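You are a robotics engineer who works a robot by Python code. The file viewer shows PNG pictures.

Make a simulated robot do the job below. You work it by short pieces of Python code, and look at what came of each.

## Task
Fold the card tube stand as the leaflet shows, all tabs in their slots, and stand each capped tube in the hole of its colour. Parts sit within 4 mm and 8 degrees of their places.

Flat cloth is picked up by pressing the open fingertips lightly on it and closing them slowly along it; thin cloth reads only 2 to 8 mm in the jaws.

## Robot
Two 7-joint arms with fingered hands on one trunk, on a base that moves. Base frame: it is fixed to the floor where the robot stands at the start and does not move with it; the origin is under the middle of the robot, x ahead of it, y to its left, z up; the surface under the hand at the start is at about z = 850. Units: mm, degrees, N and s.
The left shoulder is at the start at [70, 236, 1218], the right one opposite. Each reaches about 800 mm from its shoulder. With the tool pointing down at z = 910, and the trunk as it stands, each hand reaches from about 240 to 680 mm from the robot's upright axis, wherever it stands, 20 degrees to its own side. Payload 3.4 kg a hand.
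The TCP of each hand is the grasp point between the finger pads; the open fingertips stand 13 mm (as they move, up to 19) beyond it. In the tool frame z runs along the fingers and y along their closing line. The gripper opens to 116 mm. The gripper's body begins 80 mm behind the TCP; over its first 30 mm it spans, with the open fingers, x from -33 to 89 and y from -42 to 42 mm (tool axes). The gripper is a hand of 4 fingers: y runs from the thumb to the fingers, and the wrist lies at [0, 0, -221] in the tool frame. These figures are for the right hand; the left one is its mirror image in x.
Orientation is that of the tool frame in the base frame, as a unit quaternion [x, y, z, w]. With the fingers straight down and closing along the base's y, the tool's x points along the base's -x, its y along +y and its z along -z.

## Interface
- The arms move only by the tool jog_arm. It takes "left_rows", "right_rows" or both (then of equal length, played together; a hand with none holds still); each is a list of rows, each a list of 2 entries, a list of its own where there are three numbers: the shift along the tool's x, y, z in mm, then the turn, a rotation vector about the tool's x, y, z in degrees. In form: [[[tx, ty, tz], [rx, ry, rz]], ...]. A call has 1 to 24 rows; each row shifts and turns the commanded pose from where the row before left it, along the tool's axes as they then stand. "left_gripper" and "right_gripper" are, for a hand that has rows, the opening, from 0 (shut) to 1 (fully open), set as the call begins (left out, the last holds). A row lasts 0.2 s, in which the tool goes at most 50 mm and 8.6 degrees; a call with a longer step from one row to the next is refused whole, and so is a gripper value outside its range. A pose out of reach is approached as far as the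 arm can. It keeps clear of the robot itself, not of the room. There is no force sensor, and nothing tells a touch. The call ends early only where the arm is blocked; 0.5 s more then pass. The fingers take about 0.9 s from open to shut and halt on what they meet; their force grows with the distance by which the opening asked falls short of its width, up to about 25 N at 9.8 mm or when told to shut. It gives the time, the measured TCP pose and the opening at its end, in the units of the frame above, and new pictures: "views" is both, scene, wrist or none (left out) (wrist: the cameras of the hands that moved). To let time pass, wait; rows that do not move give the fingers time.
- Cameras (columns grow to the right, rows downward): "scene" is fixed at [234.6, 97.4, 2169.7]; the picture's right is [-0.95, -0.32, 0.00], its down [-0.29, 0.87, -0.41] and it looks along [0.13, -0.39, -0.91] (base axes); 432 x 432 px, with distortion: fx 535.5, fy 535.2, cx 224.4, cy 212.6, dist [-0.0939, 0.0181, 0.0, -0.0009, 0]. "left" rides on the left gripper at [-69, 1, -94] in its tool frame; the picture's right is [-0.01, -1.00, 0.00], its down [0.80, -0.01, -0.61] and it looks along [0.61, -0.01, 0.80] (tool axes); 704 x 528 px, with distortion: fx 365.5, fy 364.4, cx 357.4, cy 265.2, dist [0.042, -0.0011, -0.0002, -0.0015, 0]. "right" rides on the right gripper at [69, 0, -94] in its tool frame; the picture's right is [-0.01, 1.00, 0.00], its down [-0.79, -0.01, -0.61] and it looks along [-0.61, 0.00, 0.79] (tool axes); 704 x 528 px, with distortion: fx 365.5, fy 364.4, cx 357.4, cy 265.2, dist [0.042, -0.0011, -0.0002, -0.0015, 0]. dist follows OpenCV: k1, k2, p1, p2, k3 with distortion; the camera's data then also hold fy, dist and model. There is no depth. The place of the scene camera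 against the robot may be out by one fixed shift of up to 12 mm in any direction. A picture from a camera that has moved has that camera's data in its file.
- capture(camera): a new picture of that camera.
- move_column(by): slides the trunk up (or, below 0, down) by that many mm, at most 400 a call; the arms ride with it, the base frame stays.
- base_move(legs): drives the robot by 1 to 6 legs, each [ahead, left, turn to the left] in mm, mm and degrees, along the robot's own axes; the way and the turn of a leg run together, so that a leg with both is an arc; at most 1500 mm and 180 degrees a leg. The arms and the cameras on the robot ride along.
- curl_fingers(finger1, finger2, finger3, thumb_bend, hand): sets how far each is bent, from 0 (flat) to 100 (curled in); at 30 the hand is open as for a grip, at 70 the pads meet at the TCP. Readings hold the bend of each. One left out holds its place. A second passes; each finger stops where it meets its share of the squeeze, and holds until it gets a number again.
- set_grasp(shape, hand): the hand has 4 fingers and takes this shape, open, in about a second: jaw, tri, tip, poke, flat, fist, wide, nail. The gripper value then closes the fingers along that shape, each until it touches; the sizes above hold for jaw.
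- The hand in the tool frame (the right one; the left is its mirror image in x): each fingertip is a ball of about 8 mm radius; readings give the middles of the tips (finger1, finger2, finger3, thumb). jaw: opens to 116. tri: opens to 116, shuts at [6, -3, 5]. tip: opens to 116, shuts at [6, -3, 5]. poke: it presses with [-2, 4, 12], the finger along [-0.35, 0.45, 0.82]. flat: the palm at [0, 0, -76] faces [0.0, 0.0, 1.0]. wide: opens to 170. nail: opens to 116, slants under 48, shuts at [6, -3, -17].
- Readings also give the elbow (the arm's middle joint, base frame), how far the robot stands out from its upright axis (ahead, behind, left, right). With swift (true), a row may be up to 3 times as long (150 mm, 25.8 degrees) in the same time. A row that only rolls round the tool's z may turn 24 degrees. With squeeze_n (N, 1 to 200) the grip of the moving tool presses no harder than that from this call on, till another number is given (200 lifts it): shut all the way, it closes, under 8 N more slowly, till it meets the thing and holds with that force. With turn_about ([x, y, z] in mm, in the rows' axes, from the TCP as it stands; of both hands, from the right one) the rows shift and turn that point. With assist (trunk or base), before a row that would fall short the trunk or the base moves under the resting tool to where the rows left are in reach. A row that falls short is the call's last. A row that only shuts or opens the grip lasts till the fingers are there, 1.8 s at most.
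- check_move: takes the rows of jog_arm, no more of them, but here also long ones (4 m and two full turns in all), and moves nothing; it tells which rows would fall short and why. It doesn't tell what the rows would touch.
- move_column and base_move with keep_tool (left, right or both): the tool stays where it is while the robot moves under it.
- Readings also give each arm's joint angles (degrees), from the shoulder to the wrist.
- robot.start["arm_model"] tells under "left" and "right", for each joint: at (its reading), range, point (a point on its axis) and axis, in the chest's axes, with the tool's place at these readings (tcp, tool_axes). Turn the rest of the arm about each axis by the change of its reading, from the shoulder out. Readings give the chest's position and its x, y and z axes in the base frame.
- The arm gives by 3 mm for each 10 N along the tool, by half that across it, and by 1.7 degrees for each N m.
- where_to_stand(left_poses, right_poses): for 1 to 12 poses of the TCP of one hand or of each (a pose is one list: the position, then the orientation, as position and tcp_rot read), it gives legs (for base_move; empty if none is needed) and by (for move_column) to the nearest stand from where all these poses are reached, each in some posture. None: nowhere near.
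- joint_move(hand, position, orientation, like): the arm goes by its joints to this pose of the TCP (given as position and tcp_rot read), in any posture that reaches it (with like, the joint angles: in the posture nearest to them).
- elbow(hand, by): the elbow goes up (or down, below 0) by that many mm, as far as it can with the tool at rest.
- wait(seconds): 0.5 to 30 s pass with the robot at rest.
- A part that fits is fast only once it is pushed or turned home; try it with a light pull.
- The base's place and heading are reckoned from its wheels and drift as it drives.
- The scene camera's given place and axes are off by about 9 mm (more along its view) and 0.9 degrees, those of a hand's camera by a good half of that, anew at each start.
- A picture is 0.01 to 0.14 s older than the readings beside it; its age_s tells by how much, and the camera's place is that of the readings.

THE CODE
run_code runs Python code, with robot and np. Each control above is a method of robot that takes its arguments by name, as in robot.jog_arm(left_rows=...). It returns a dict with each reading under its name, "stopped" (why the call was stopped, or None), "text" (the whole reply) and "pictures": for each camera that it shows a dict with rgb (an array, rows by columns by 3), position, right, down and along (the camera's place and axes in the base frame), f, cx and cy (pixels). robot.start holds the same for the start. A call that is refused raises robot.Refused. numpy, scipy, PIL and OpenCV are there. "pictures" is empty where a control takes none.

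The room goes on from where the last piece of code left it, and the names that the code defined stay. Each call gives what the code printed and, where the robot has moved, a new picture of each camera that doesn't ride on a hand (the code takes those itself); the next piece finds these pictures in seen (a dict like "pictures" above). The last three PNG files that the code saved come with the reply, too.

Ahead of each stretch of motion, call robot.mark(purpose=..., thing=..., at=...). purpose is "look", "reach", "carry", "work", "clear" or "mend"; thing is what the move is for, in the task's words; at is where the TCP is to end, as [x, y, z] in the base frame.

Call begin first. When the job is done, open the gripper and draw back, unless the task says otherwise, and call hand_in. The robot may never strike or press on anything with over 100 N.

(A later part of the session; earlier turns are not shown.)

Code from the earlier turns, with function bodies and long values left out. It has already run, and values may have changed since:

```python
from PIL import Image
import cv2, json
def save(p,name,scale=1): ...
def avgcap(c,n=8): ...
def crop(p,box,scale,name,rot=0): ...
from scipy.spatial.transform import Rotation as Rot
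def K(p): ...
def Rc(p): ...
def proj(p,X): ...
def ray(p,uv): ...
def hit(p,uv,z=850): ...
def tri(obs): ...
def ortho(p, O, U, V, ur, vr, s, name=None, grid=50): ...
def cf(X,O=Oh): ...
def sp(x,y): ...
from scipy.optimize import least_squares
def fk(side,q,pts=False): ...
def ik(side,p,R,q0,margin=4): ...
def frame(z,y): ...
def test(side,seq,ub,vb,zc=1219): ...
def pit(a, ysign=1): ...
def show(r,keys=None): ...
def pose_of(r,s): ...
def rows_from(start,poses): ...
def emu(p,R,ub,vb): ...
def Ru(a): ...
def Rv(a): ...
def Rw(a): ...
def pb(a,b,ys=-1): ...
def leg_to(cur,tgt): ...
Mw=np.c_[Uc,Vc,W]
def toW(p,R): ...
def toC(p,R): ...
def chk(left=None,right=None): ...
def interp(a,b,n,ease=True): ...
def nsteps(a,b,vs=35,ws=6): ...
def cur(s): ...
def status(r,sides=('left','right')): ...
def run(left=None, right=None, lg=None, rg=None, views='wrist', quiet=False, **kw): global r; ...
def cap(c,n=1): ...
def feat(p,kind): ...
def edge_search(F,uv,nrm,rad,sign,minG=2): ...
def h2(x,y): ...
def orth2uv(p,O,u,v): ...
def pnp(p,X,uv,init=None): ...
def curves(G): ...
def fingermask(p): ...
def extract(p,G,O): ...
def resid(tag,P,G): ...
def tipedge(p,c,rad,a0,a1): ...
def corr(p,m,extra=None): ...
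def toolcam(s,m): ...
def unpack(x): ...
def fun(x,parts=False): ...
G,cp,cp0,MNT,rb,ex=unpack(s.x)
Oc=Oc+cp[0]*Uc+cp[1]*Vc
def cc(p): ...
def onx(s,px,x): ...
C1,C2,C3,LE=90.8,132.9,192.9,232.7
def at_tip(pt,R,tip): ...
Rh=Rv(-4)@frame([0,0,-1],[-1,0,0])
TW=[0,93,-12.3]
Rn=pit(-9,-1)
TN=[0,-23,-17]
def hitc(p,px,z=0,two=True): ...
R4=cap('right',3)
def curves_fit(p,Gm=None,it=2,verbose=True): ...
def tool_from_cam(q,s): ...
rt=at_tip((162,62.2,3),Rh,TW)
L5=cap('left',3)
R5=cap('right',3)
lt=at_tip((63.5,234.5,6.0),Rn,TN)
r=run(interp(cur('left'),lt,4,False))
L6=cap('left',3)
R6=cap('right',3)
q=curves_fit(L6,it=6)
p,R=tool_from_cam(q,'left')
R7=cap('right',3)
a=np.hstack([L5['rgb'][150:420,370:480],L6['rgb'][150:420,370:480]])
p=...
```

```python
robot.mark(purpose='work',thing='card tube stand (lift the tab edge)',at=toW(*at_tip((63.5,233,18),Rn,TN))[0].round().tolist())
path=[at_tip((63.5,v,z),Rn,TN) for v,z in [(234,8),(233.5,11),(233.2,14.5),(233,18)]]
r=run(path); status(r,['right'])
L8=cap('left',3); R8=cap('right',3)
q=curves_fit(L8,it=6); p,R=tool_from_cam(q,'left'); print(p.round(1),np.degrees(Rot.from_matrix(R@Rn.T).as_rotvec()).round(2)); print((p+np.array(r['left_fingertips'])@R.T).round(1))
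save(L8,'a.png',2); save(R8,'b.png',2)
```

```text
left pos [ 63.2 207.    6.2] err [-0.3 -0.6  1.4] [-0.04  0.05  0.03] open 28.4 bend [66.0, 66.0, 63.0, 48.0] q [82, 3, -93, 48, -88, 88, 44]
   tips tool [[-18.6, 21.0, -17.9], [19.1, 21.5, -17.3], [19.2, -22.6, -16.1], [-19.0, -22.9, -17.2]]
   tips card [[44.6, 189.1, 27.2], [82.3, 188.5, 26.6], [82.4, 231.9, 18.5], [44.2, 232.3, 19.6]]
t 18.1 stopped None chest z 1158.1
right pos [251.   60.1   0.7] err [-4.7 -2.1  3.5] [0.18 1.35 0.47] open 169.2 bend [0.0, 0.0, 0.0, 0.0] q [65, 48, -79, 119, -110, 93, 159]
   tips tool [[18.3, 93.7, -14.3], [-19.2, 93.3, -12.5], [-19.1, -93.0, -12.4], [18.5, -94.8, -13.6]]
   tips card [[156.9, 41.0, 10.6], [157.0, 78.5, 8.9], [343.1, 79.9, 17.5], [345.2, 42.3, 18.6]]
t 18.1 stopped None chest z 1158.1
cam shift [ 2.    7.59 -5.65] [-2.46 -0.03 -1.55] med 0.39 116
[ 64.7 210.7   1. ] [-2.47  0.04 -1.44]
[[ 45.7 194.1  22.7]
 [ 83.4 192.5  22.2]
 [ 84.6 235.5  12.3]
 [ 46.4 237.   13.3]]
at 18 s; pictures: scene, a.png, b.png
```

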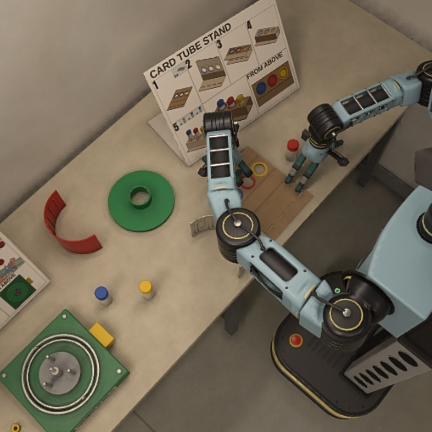

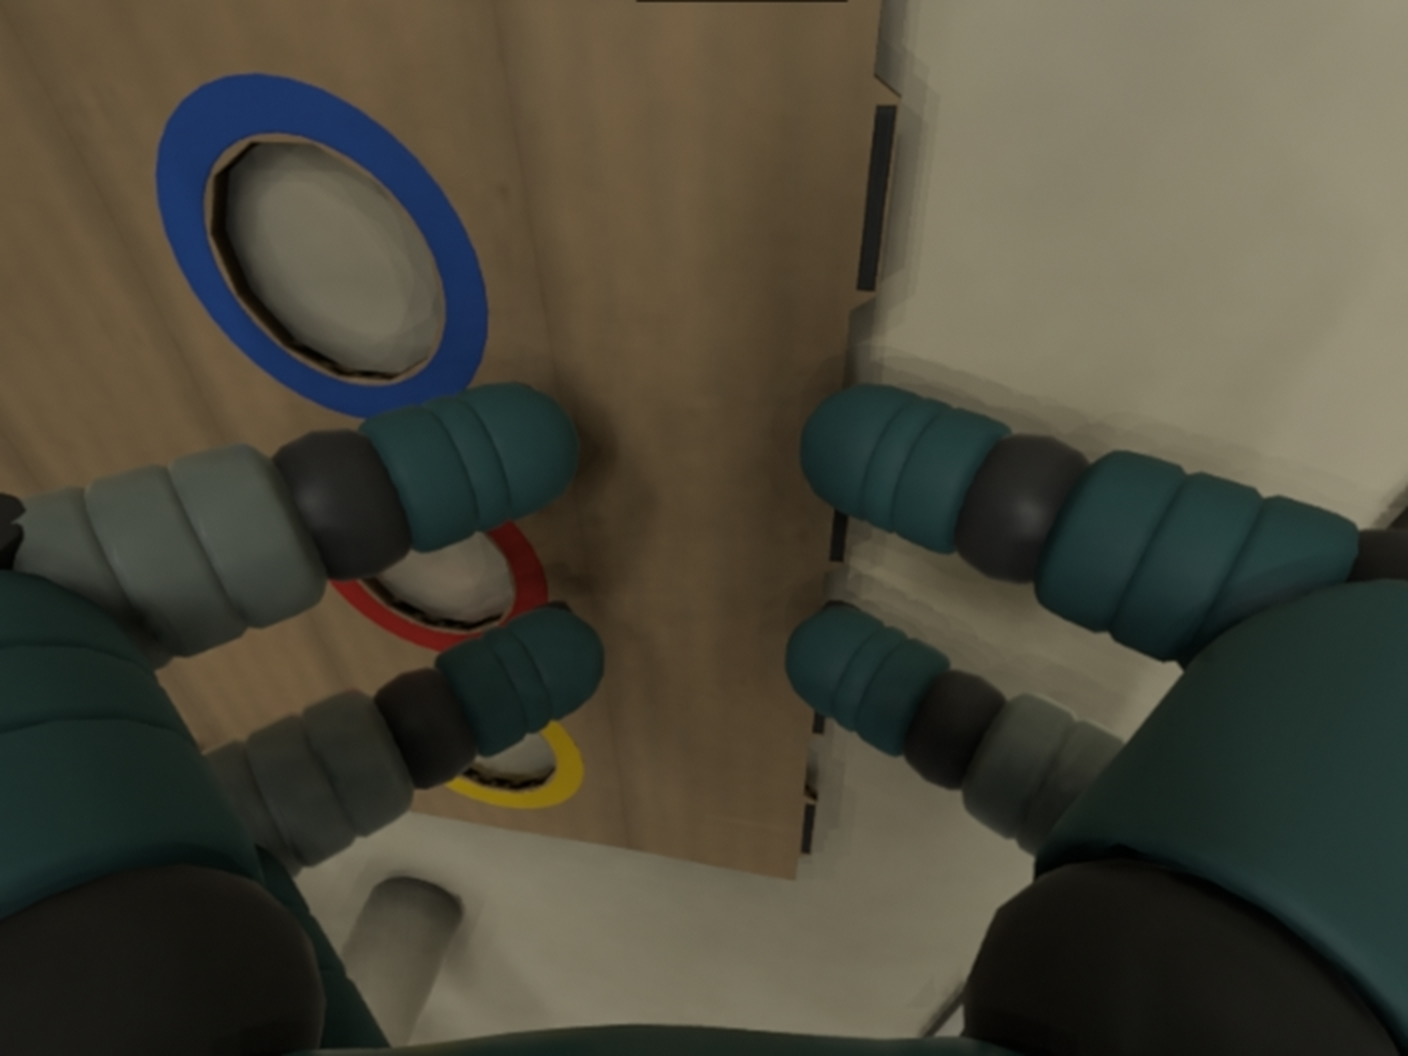

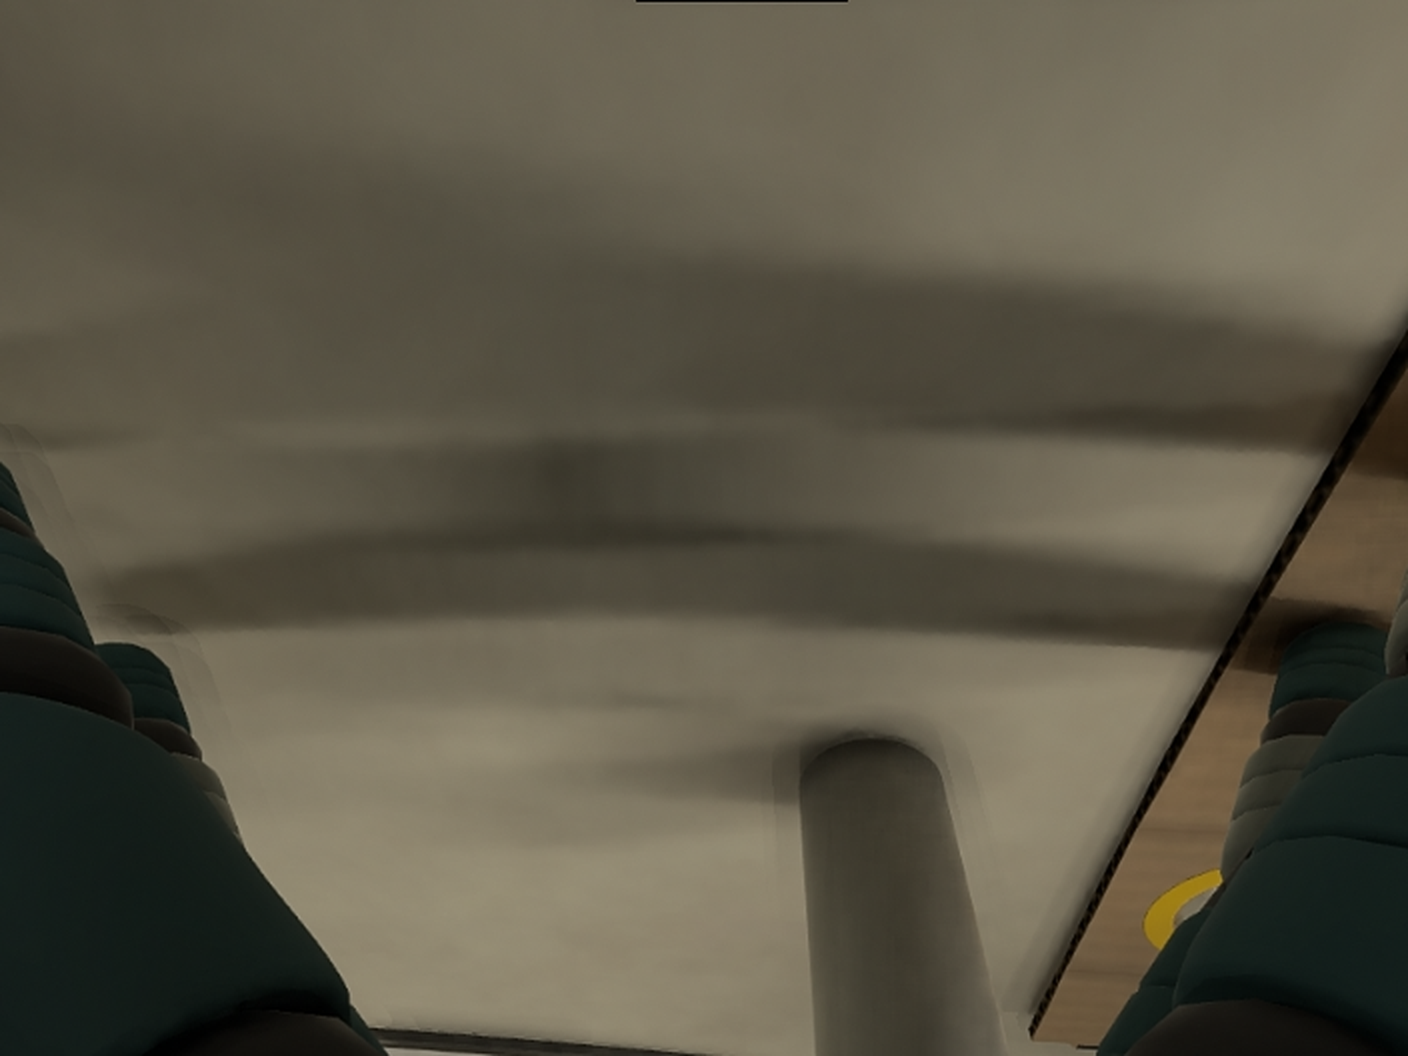

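```python
TH=2.5
def chain(st):
    # st: du,dv,yaw,t1,t2,t3 ; returns hinge points (v,z) and absolute angles
    a=np.radians(np.cumsum(st[3:6])); H=[np.array([C1,TH/2])]
    for ang,l in zip(a,(C2-C1,C3-C2,LE-C3)): H.append(H[-1]+l*np.array([np.cos(ang),np.sin(ang)]))
    return H,a
def cardpts(st,u,s,h,pan=None):
    u,s,h=np.broadcast_arrays(np.array(u,float),np.array(s,float),np.array(h,float)); H,a=chain(st)
    k=np.searchsorted([C1,C2,C3],s) if pan is None else np.full(s.shape,pan)
    o=np.array([[C1,TH/2]]+H[:3])[k]; ang=np.r_[0,a][k]; d=s-np.array([C1,C1,C2,C3])[k]
    v=o[...,0]+d*np.cos(ang)-h*np.sin(ang); z=o[...,1]+d*np.sin(ang)+h*np.cos(ang)
    y=np.radians(st[2]); uu=u-85; vv=v-60
    return np.stack([85+st[0]+uu*np.cos(y)-vv*np.sin(y),60+st[1]+uu*np.sin(y)+vv*np.cos(y),z],-1)
def c2w(P): return Oc+np.asarray(P)@Mw.T
def model_curves():
    C=[]; Wd=G['Wd']
    for i,kind,sg in [(-1,'brown',1),(0,'G',1),(1,'B',1)]:
        a=np.linspace(0,2*np.pi,48,endpoint=False); n=np.c_[np.cos(a),np.sin(a)]
        C.append((np.array([Wd/2+i*G['hp'],G['vh']])+G['Rr']*n,n,kind if i!=1 else 'yel',sg if i!=1 else -1,2,i==-1))
    def line(a,b,n,N,pan,kind='brown',sg=-1): C.append((np.linspace(a,b,N),np.tile(n,(N,1)).astype(float),kind,sg,pan,False))
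    S=[0,C1,C2,C3,LE]
    for k in range(4):
        N=int((S[k+1]-S[k])/4); line((0,S[k]+2),(0,S[k+1]-2),(-1,0),N,k); line((Wd,S[k]+2),(Wd,S[k+1]-2),(1,0),N,k)
    line((3,0),(Wd-3,0),(0,-1),36,0)
    for u0,u1 in [(2,8),(36,50),(78,92),(120,134),(162,168)]: line((u0,LE),(u1,LE),(0,1),6,3)
    for i in [-1.5,-.5,.5,1.5]:
        uc=Wd/2+i*G['sp']
        line((uc-10,G['s0']),(uc+10,G['s0']),(0,1),5,0); line((uc-10,G['s1']),(uc+10,G['s1']),(0,-1),5,0)
        line((uc-G['sl'],29.8),(uc-G['sl'],30.8),(1,0),2,0); line((uc+G['sl'],29.8),(uc+G['sl'],30.8),(-1,0),2,0)
    return C
_feat=feat
def feat(p,kind):
    a=p['rgb'].astype(float)
    if kind=='yel': return (a[...,0]+a[...,1])/2-a[...,2]
    return _feat(p,kind)
def visible(st,X,cam,pan):
    ok=np.ones(len(X),bool); S=[0,C1,C2,C3,LE]
    for k in range(4):
        if k==pan: continue
        o,a,b=cardpts(st,[0,G['Wd'],0],[S[k],S[k],S[k+1]],0,k); e1,e2=a-o,b-o; n=np.cross(e1,e2)
        d=cam-X; t=((o-X)@n)/(d@n+1e-12); Y=X+t[:,None]*d-o; x1=Y@e1/(e1@e1); x2=Y@e2/(e2@e2)
        ok&=~((t>0.005)&(t<1)&(x1>-.01)&(x1<1.01)&(x2>0)&(x2<1))
    return ok
def shiftcam(q0,x):
    z=dict(q0); z['position']=q0['position']+Mw@x[:3]; z['right'],z['down'],z['along']=Rc(q0)@Rot.from_rotvec(Mw@np.radians(x[3:])).as_matrix().T; return z
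def track(pics,st0,rads=(10,6,4,2.5,2.5),prior=(4,4,3,20,20,20),cs=1.0):
    st=np.array(st0,float); xs=np.zeros((len(pics),6)); Q=[cc(p) for p in pics]; FM=[fingermask(p) for p in pics]; MC=model_curves()
    for rad in rads:
        obs=[]
        for j,p in enumerate(pics):
            q=shiftcam(Q[j],xs[j]); cam=Mw.T@(q['position']-Oc)
            for P,N,kind,sg,pan,nomask in MC:
                nrm=cardpts(st,0,P[0,1],1,pan)-cardpts(st,0,P[0,1],0,pan); X=cardpts(st,P[:,0],P[:,1],0,pan); f=(cam-X)@nrm/np.linalg.norm(cam-X,axis=1)
                h=np.sign(f.mean())*TH/2; X=cardpts(st,P[:,0],P[:,1],h,pan); uv=proj(q,c2w(X))
                tt=proj(q,c2w(cardpts(st,P[:,0]-.1*N[:,1],P[:,1]+.1*N[:,0],h,pan)))-uv; nn=proj(q,c2w(cardpts(st,P[:,0]+.1*N[:,0],P[:,1]+.1*N[:,1],h,pan)))-uv
                n=np.c_[-tt[:,1],tt[:,0]]; n/=np.linalg.norm(n,axis=1,keepdims=True)+1e-12; n*=np.sign((n*nn).sum(1))[:,None]
                e,ok=edge_search(feat(p,kind),uv,n,rad,sg,2.5); ok&=visible(st,X,cam,pan)&(np.abs(f)>.12)
                if not nomask: ii=np.clip(np.nan_to_num(e).round().astype(int),0,[703,527]); ok&=~FM[j][ii[:,1],ii[:,0]]
                if ok.any(): obs.append((j,P[ok],h,pan,e[ok],n[ok]))
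        def f(x):
            rr=[]; qs=[shiftcam(Q[j],x[6+6*j:12+6*j]) for j in range(len(pics))]
            for j,P,h,pan,e,n in obs: rr.append(((proj(qs[j],c2w(cardpts(x[:6],P[:,0],P[:,1],h,pan)))-e)*n).sum(1))
            rr=np.concatenate(rr); c=max(rad/5,.5); rr=np.sign(rr)*np.sqrt(np.log1p((rr/c)**2))
            return np.r_[rr,(x[:6]-st0)/np.array(prior),(x[6:].reshape(-1,6)/(cs*np.array([1,1,1,.15,.15,.15]))).ravel()]
        s=least_squares(f,np.r_[st,xs.ravel()],max_nfev=25); st=s.x[:6]; xs=s.x[6:].reshape(-1,6)
    sd=np.sqrt(np.diag(np.linalg.inv(s.jac.T@s.jac)))[:6]; n_=sum(len(o[1]) for o in obs)
    print('state',st.round(1),'sd',sd.round(1),'n',n_,'inl',(np.abs(s.fun[:n_])<1).sum(),'cams',xs.round(1).tolist())
    return st,[shiftcam(Q[j],xs[j]) for j in range(len(pics))]
def overlay(q,st,name,sc=2,gain=1.3,box=None):
    im=cv2.resize(np.clip(q['rgb']*float(gain),0,255).astype(np.uint8),None,fx=sc,fy=sc,interpolation=cv2.INTER_CUBIC); cam=Mw.T@(q['position']-Oc)
    for P,N,kind,sg,pan,_ in model_curves():
        nrm=cardpts(st,0,P[0,1],1,pan)-cardpts(st,0,P[0,1],0,pan); X=cardpts(st,P[:,0],P[:,1],0,pan); h=np.sign(((cam-X)@nrm).mean())*TH/2
        X=cardpts(st,P[:,0],P[:,1],h,pan); vis=visible(st,X,cam,pan)
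        for (x,y),v in zip((proj(q,c2w(X))+.5)*sc-.5,vis):
            if abs(x)<5000 and abs(y)<5000: cv2.circle(im,(int(round(x)),int(round(y))),1,(0,255,255) if v else (255,0,255),-1)
    im=Image.fromarray(im)
    if box: im=im.crop([int(b*sc) for b in box])
    im.save(name)
st6,_=track([L6,R6],[0,0,0,0,0,0])
st8,Q8=track([L8,R8],[0,0,1,2,0,0])
overlay(Q8[0],st8,'a.png')
a=np.hstack([R6['rgb'][380:,480:620],R8['rgb'][380:,480:620]]); Image.fromarray(np.clip(a.astype(float)*1.5,0,255).astype(np.uint8)).resize((a.shape[1]*5,a.shape[0]*5),Image.BICUBIC).save('b.png')
a=np.hstack([L6['rgb'][20:450,370:480],L8['rgb'][20:450,370:480]]); Image.fromarray(np.clip(a.astype(float)*1.5,0,255).astype(np.uint8)).resize((a.shape[1]*4,a.shape[0]*4),Image.BICUBIC).save('c.png')
```

```text
state [ 0.6  0.8 -0.1  0.6 -0.6  0.5] sd [0.8 0.9 0.1 0.3 0.3 0.3] n 177 inl 166 cams [[-0.2, 0.0, -1.0, 0.0, 0.0, -0.1], [0.1, -0.1, -0.9, 0.0, -0.1, 0.1]]
state [ 1.7 -2.   1.4  1.5  0.7  0.4] sd [0.8 0.8 0.1 0.3 0.3 0.3] n 187 inl 168 cams [[-0.4, -0.3, -0.5, -0.1, 0.1, -0.1], [0.3, 0.4, -0.7, 0.1, -0.1, 0.1]]
at 18 s; pictures: a.png, b.png, c.png
```

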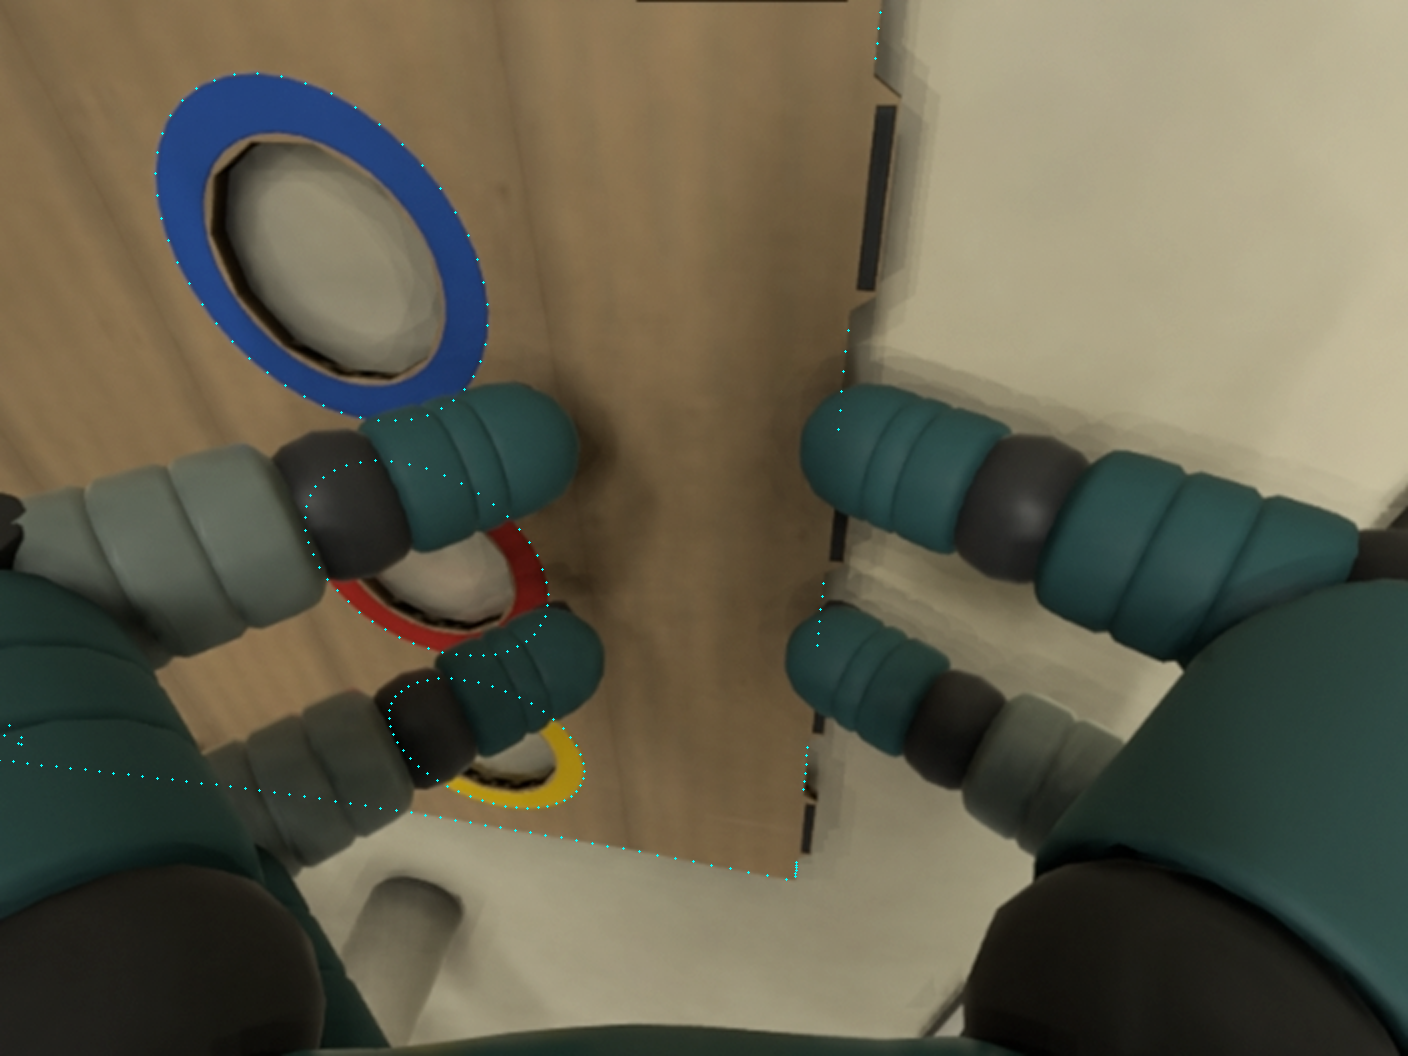

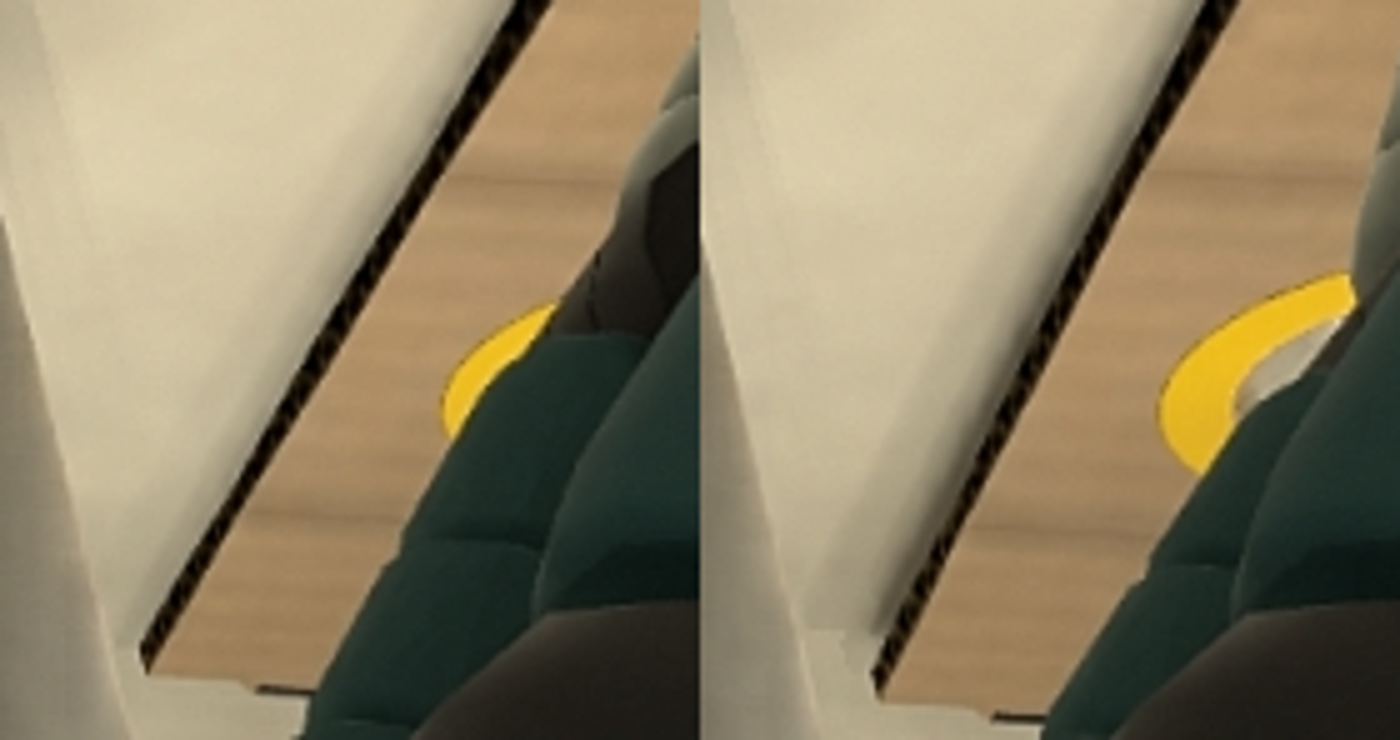

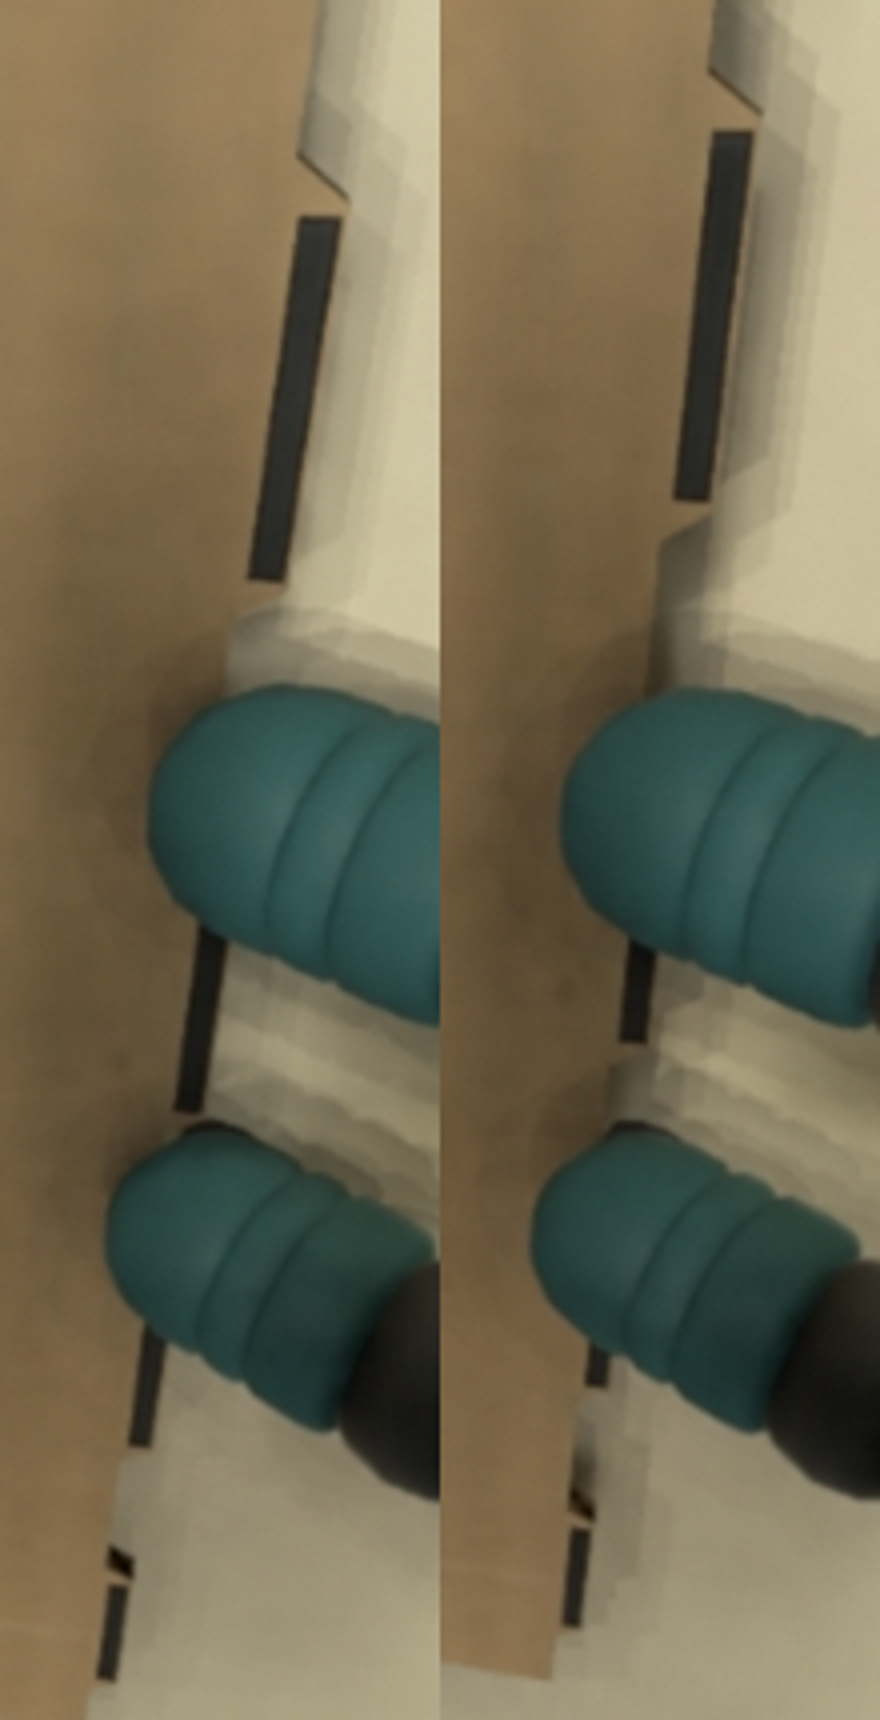

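```python
robot.mark(purpose='work',thing='card tube stand (lift the tab edge)',at=toW(*at_tip((64,241,8),Rn,TN))[0].round().tolist())
path=[at_tip((64,v,z),Rn,TN) for v,z in [(238,18),(241,15),(241.5,11),(241.5,8)]]
r=run(path); status(r,['right'])
L9=cap('left',3); R9=cap('right',3)
st9,Q9=track([L9,R9],st8); p,R=tool_from_cam(Q9[0],'left'); print((p+np.array(r['left_fingertips'])@R.T).round(1)); print(cardpts(st9,[44,82],LE,0).round(1))
overlay(Q9[0],st9,'a.png'); overlay(Q9[1],st9,'b.png')
```

```text
left pos [ 62.8 213.9  -4.7] err [-1.2 -2.2  0.5] [0.22 0.03 0.13] open 30.1 bend [63.0, 63.0, 63.0, 48.0] q [81, 1, -93, 43, -88, 88, 42]
   tips tool [[-19.0, 23.5, -16.6], [18.5, 23.3, -16.7], [19.3, -22.8, -17.7], [-18.7, -23.1, -18.1]]
   tips card [[43.8, 193.2, 15.3], [81.3, 193.5, 15.4], [82.0, 239.2, 9.3], [44.0, 239.4, 9.7]]
t 19.6 stopped None chest z 1158.2
right pos [253.4  59.7  -0.5] err [-2.2 -2.5  2.3] [-0.34  1.12 -0.02] open 169.4 bend [0.0, 0.0, 0.0, 0.0] q [65, 48, -79, 119, -109, 94, 159]
   tips tool [[18.3, 93.7, -14.3], [-18.3, 94.9, -15.3], [-19.1, -93.0, -12.4], [18.5, -94.8, -13.6]]
   tips card [[159.1, 41.5, 9.2], [157.9, 78.1, 9.9], [345.7, 78.9, 16.4], [347.4, 41.3, 18.0]]
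t 19.6 stopped None chest z 1158.2
state [ 3.  -2.9  1.6  1.   0.5  0.3] sd [0.8 0.9 0.1 0.3 0.3 0.2] n 187 inl 174 cams [[-0.4, 0.4, 0.8, -0.1, 0.1, -0.0], [0.3, -0.3, -0.8, 0.1, -0.1, 0.0]]
[[ 44.8 194.5  15.3]
 [ 82.3 194.7  15.3]
 [ 83.  240.4   9.2]
 [ 45.  240.8   9.6]]
[[ 42.2 228.6   4.7]
 [ 80.2 229.6   4.7]]
at 20 s; pictures: scene, a.png, b.png
```

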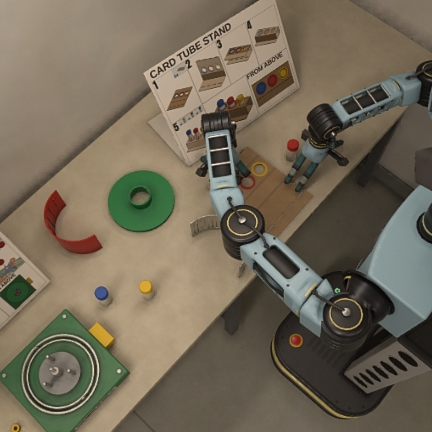

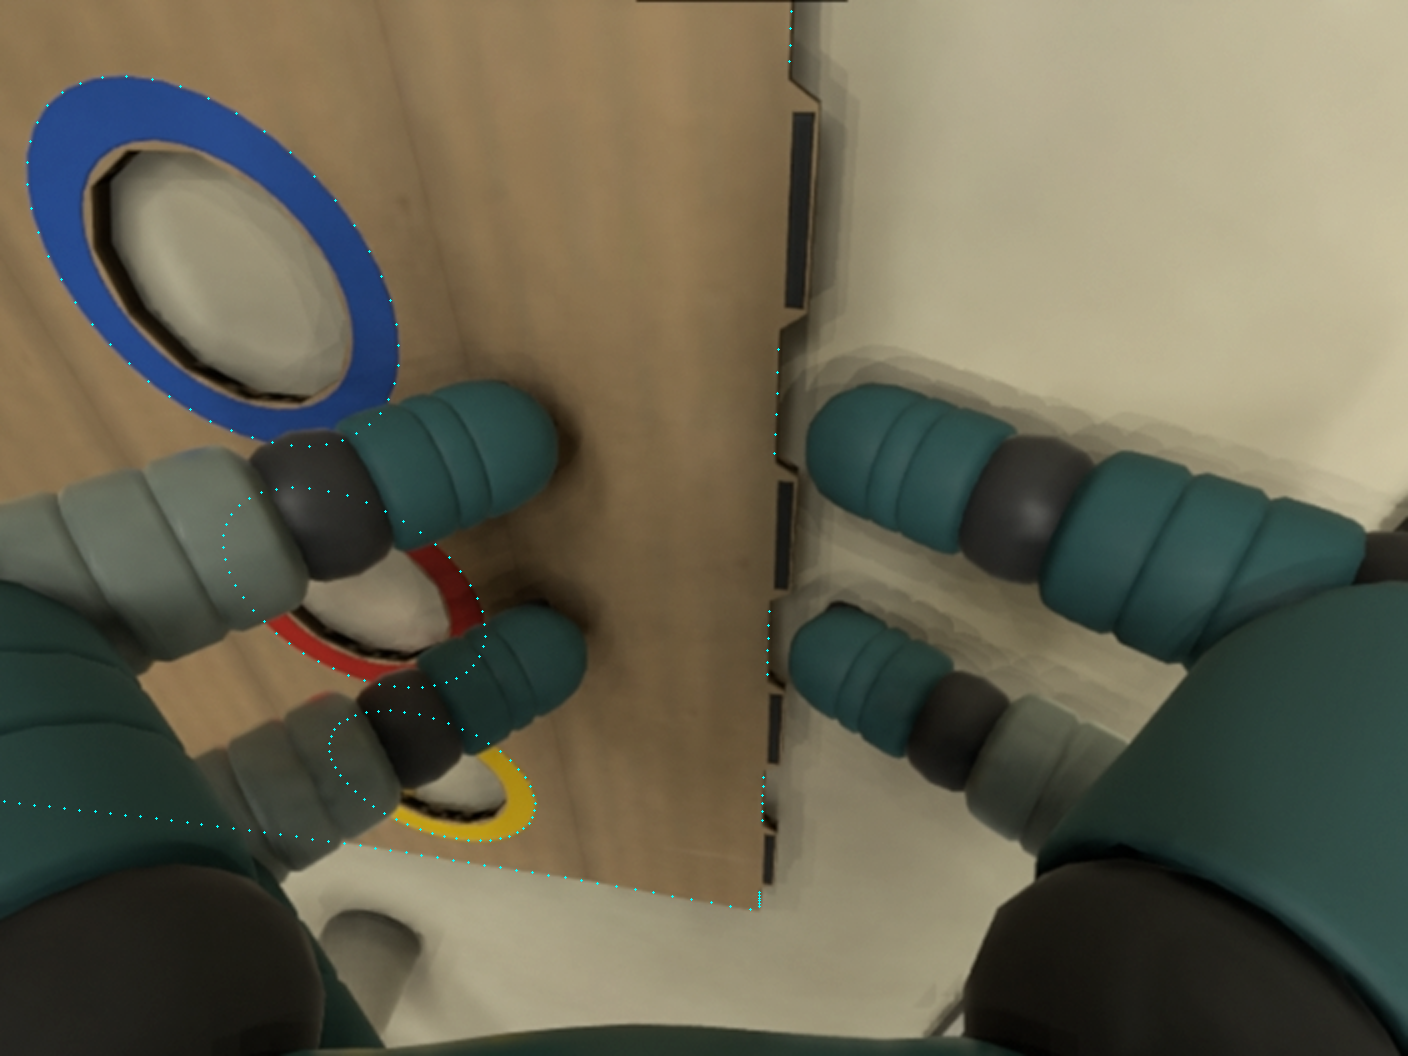

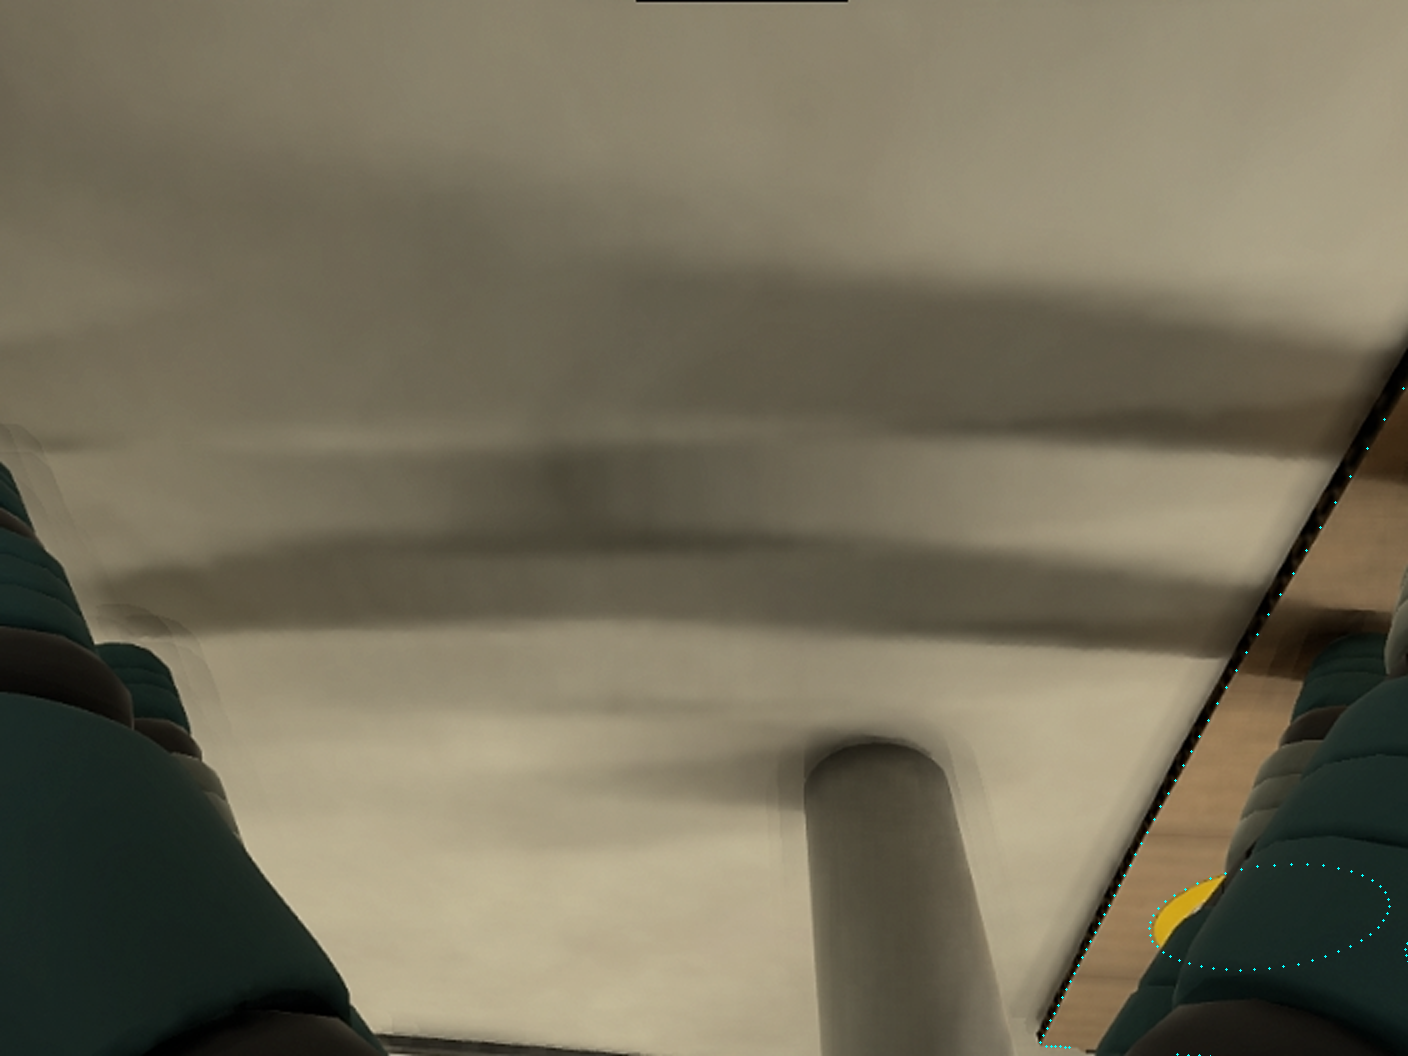

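```python
def edgepath(th,bias):
    a=np.radians(th); return (63.5,87.3+(142-bias)*np.cos(a)-1.25*np.sin(a)+7.3+0.9,1.25+(142-bias)*np.sin(a)+1.25*np.cos(a)+3.3-0.8)
path=[at_tip((63.5,238.5,8),Rn,TN),at_tip((63.5,236.2,8),Rn,TN)]+[at_tip(edgepath(t,b),Rn,TN) for t,b in [(2.3,2.0),(3.6,2.4),(5.2,2.7),(7,3),(9,3.2),(11.5,3.4),(14,3.6),(16.5,3.8),(19,4)]]
robot.mark(purpose='work',thing='card tube stand (first fold)',at=toW(*path[-1])[0].round().tolist())
r=run(path); status(r,['right'])
L10=cap('left',3); R10=cap('right',3)
save(L10,'a.png',2); save(R10,'b.png',2)
```

```text
left pos [ 62.9 199.1  38.3] err [-0.6 -1.1  1.6] [ 0.16 -0.07  0.14] open 30.1 bend [63.0, 63.0, 63.0, 48.0] q [85, 6, -92, 55, -86, 91, 48]
   tips tool [[-19.0, 23.5, -16.6], [18.5, 23.3, -16.7], [19.3, -22.8, -17.7], [-18.9, -23.0, -16.8]]
   tips card [[43.9, 178.3, 58.3], [81.4, 178.6, 58.4], [82.1, 224.4, 52.3], [43.9, 224.3, 51.3]]
t 22.4 stopped None chest z 1158.2
right pos [253.1  60.9  -0.6] err [-2.5 -1.3  2.2] [0.01 1.08 0.11] open 169.5 bend [0.0, 0.0, 0.0, 0.0] q [65, 48, -79, 119, -110, 94, 159]
   tips tool [[19.2, 95.0, -15.6], [-18.3, 94.9, -15.3], [-19.1, -93.0, -12.4], [18.5, -94.8, -13.6]]
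   tips card [[157.5, 41.5, 10.1], [157.5, 79.0, 9.8], [345.3, 80.2, 16.5], [347.1, 42.6, 17.8]]
t 22.4 stopped None chest z 1158.2
at 22 s; pictures: scene, a.png, b.png
```

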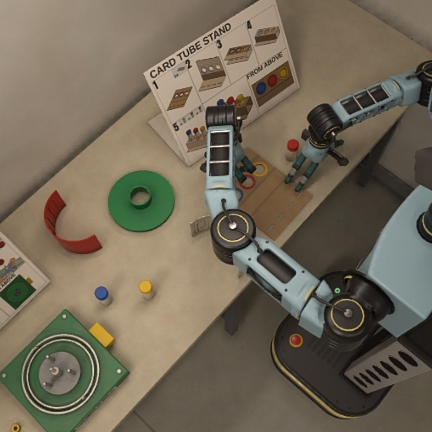

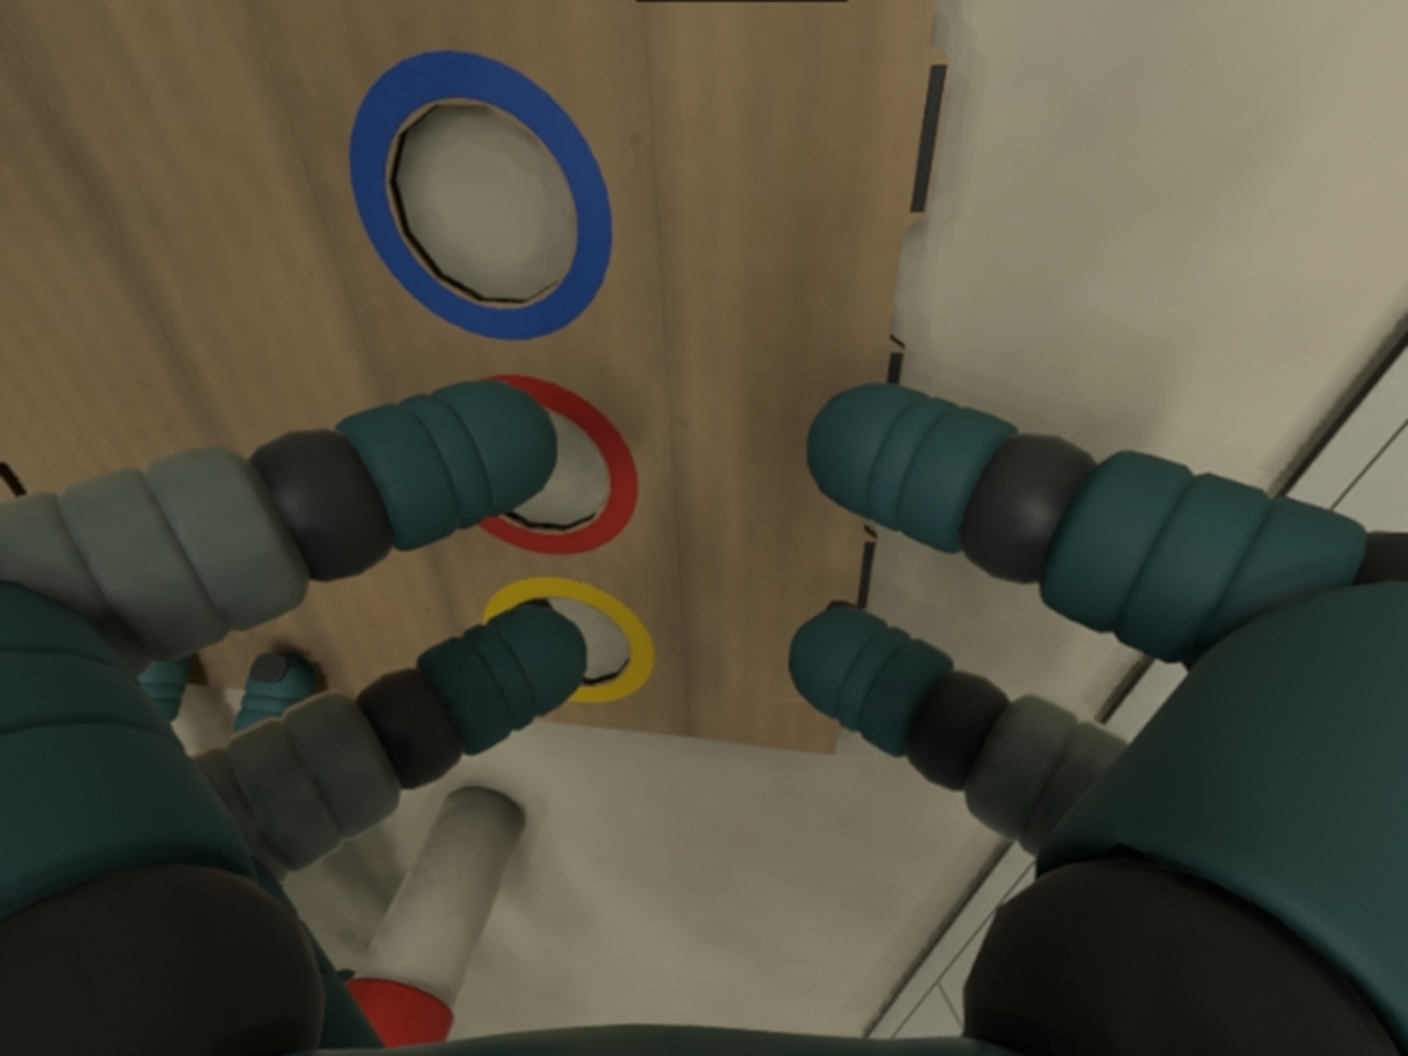

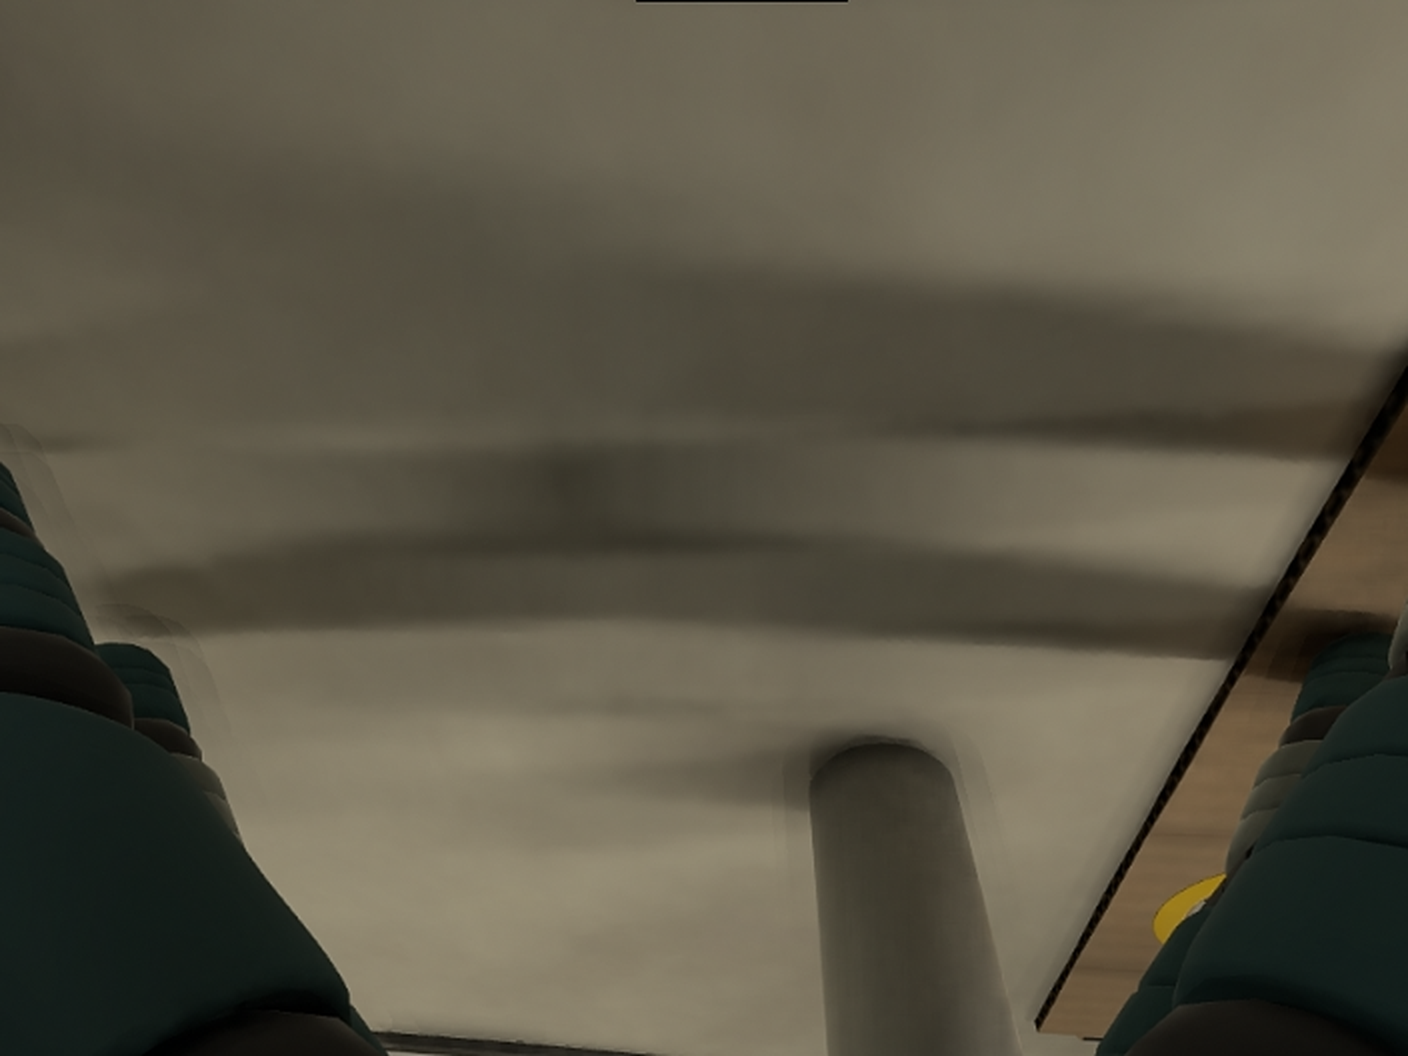

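```python
st10,Q10=track([L10,R10],[3,-3,2,0.5,0,0]); p,R=tool_from_cam(Q10[0],'left'); print((p+np.array(r['left_fingertips'])@R.T).round(1)); print(cardpts(st10,[44,82],LE,0).round(1))
a=np.hstack([x['rgb'][330:,480:660] for x in (R4,R8,R9,R10)]); Image.fromarray(np.clip(a.astype(float)*1.5,0,255).astype(np.uint8)).resize((a.shape[1]*3,a.shape[0]*3),Image.BICUBIC).save('b.png')
crop(L10,(50,300,200,400),8,'a.png')
# register the right pictures on static things, and compare the far corner
def corner(p):
    g=cv2.cvtColor(p['rgb'],cv2.COLOR_RGB2GRAY); return g
from scipy.ndimage import shift as ndshift
def lk(a,b,box):
    A=corner(a)[box[1]:box[3],box[0]:box[2]].astype(np.float32); B=corner(b)[box[1]-12:box[3]+12,box[0]-12:box[2]+12].astype(np.float32)
    A=cv2.resize(A,None,fx=4,fy=4,interpolation=cv2.INTER_CUBIC); B=cv2.resize(B,None,fx=4,fy=4,interpolation=cv2.INTER_CUBIC)
    m=cv2.matchTemplate(B,A,cv2.TM_CCOEFF_NORMED); y,x=np.unravel_index(m.argmax(),m.shape); return (x/4-12,y/4-12,round(float(m.max()),2))
for n_,x in (('6',R6),('8',R8),('9',R9),('10',R10)): print(n_,'tube',lk(R5,x,(398,358,482,398)),'ring',lk(R5,x,(565,440,592,468)))
```

```text
state [ 2.4 -1.   1.5  0.4 -0.3  0.4] sd [0.8 0.9 0.1 0.2 0.3 0.3] n 214 inl 200 cams [[-0.3, 0.3, 0.3, 0.0, 0.1, -0.0], [0.3, -0.4, -0.9, 0.1, -0.1, 0.0]]
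[[ 44.7 180.3  56.7]
 [ 82.2 180.5  56.7]
 [ 83.  226.2  50.6]
 [ 44.8 226.3  49.8]]
[[ 42.1 230.6   1.9]
 [ 80.  231.6   1.9]]
6 tube (np.float64(-4.5), np.float64(-1.25), 1.0) ring (np.float64(-8.5), np.float64(-7.75), 0.7)
8 tube (np.float64(-5.5), np.float64(-2.25), 1.0) ring (np.float64(1.0), np.float64(-1.25), 0.89)
9 tube (np.float64(-2.75), np.float64(-0.5), 1.0) ring (np.float64(0.5), np.float64(0.0), 0.83)
10 tube (np.float64(0.25), np.float64(-0.25), 1.0) ring (np.float64(2.5), np.float64(-2.0), 0.85)
at 22 s; pictures: a.png
```

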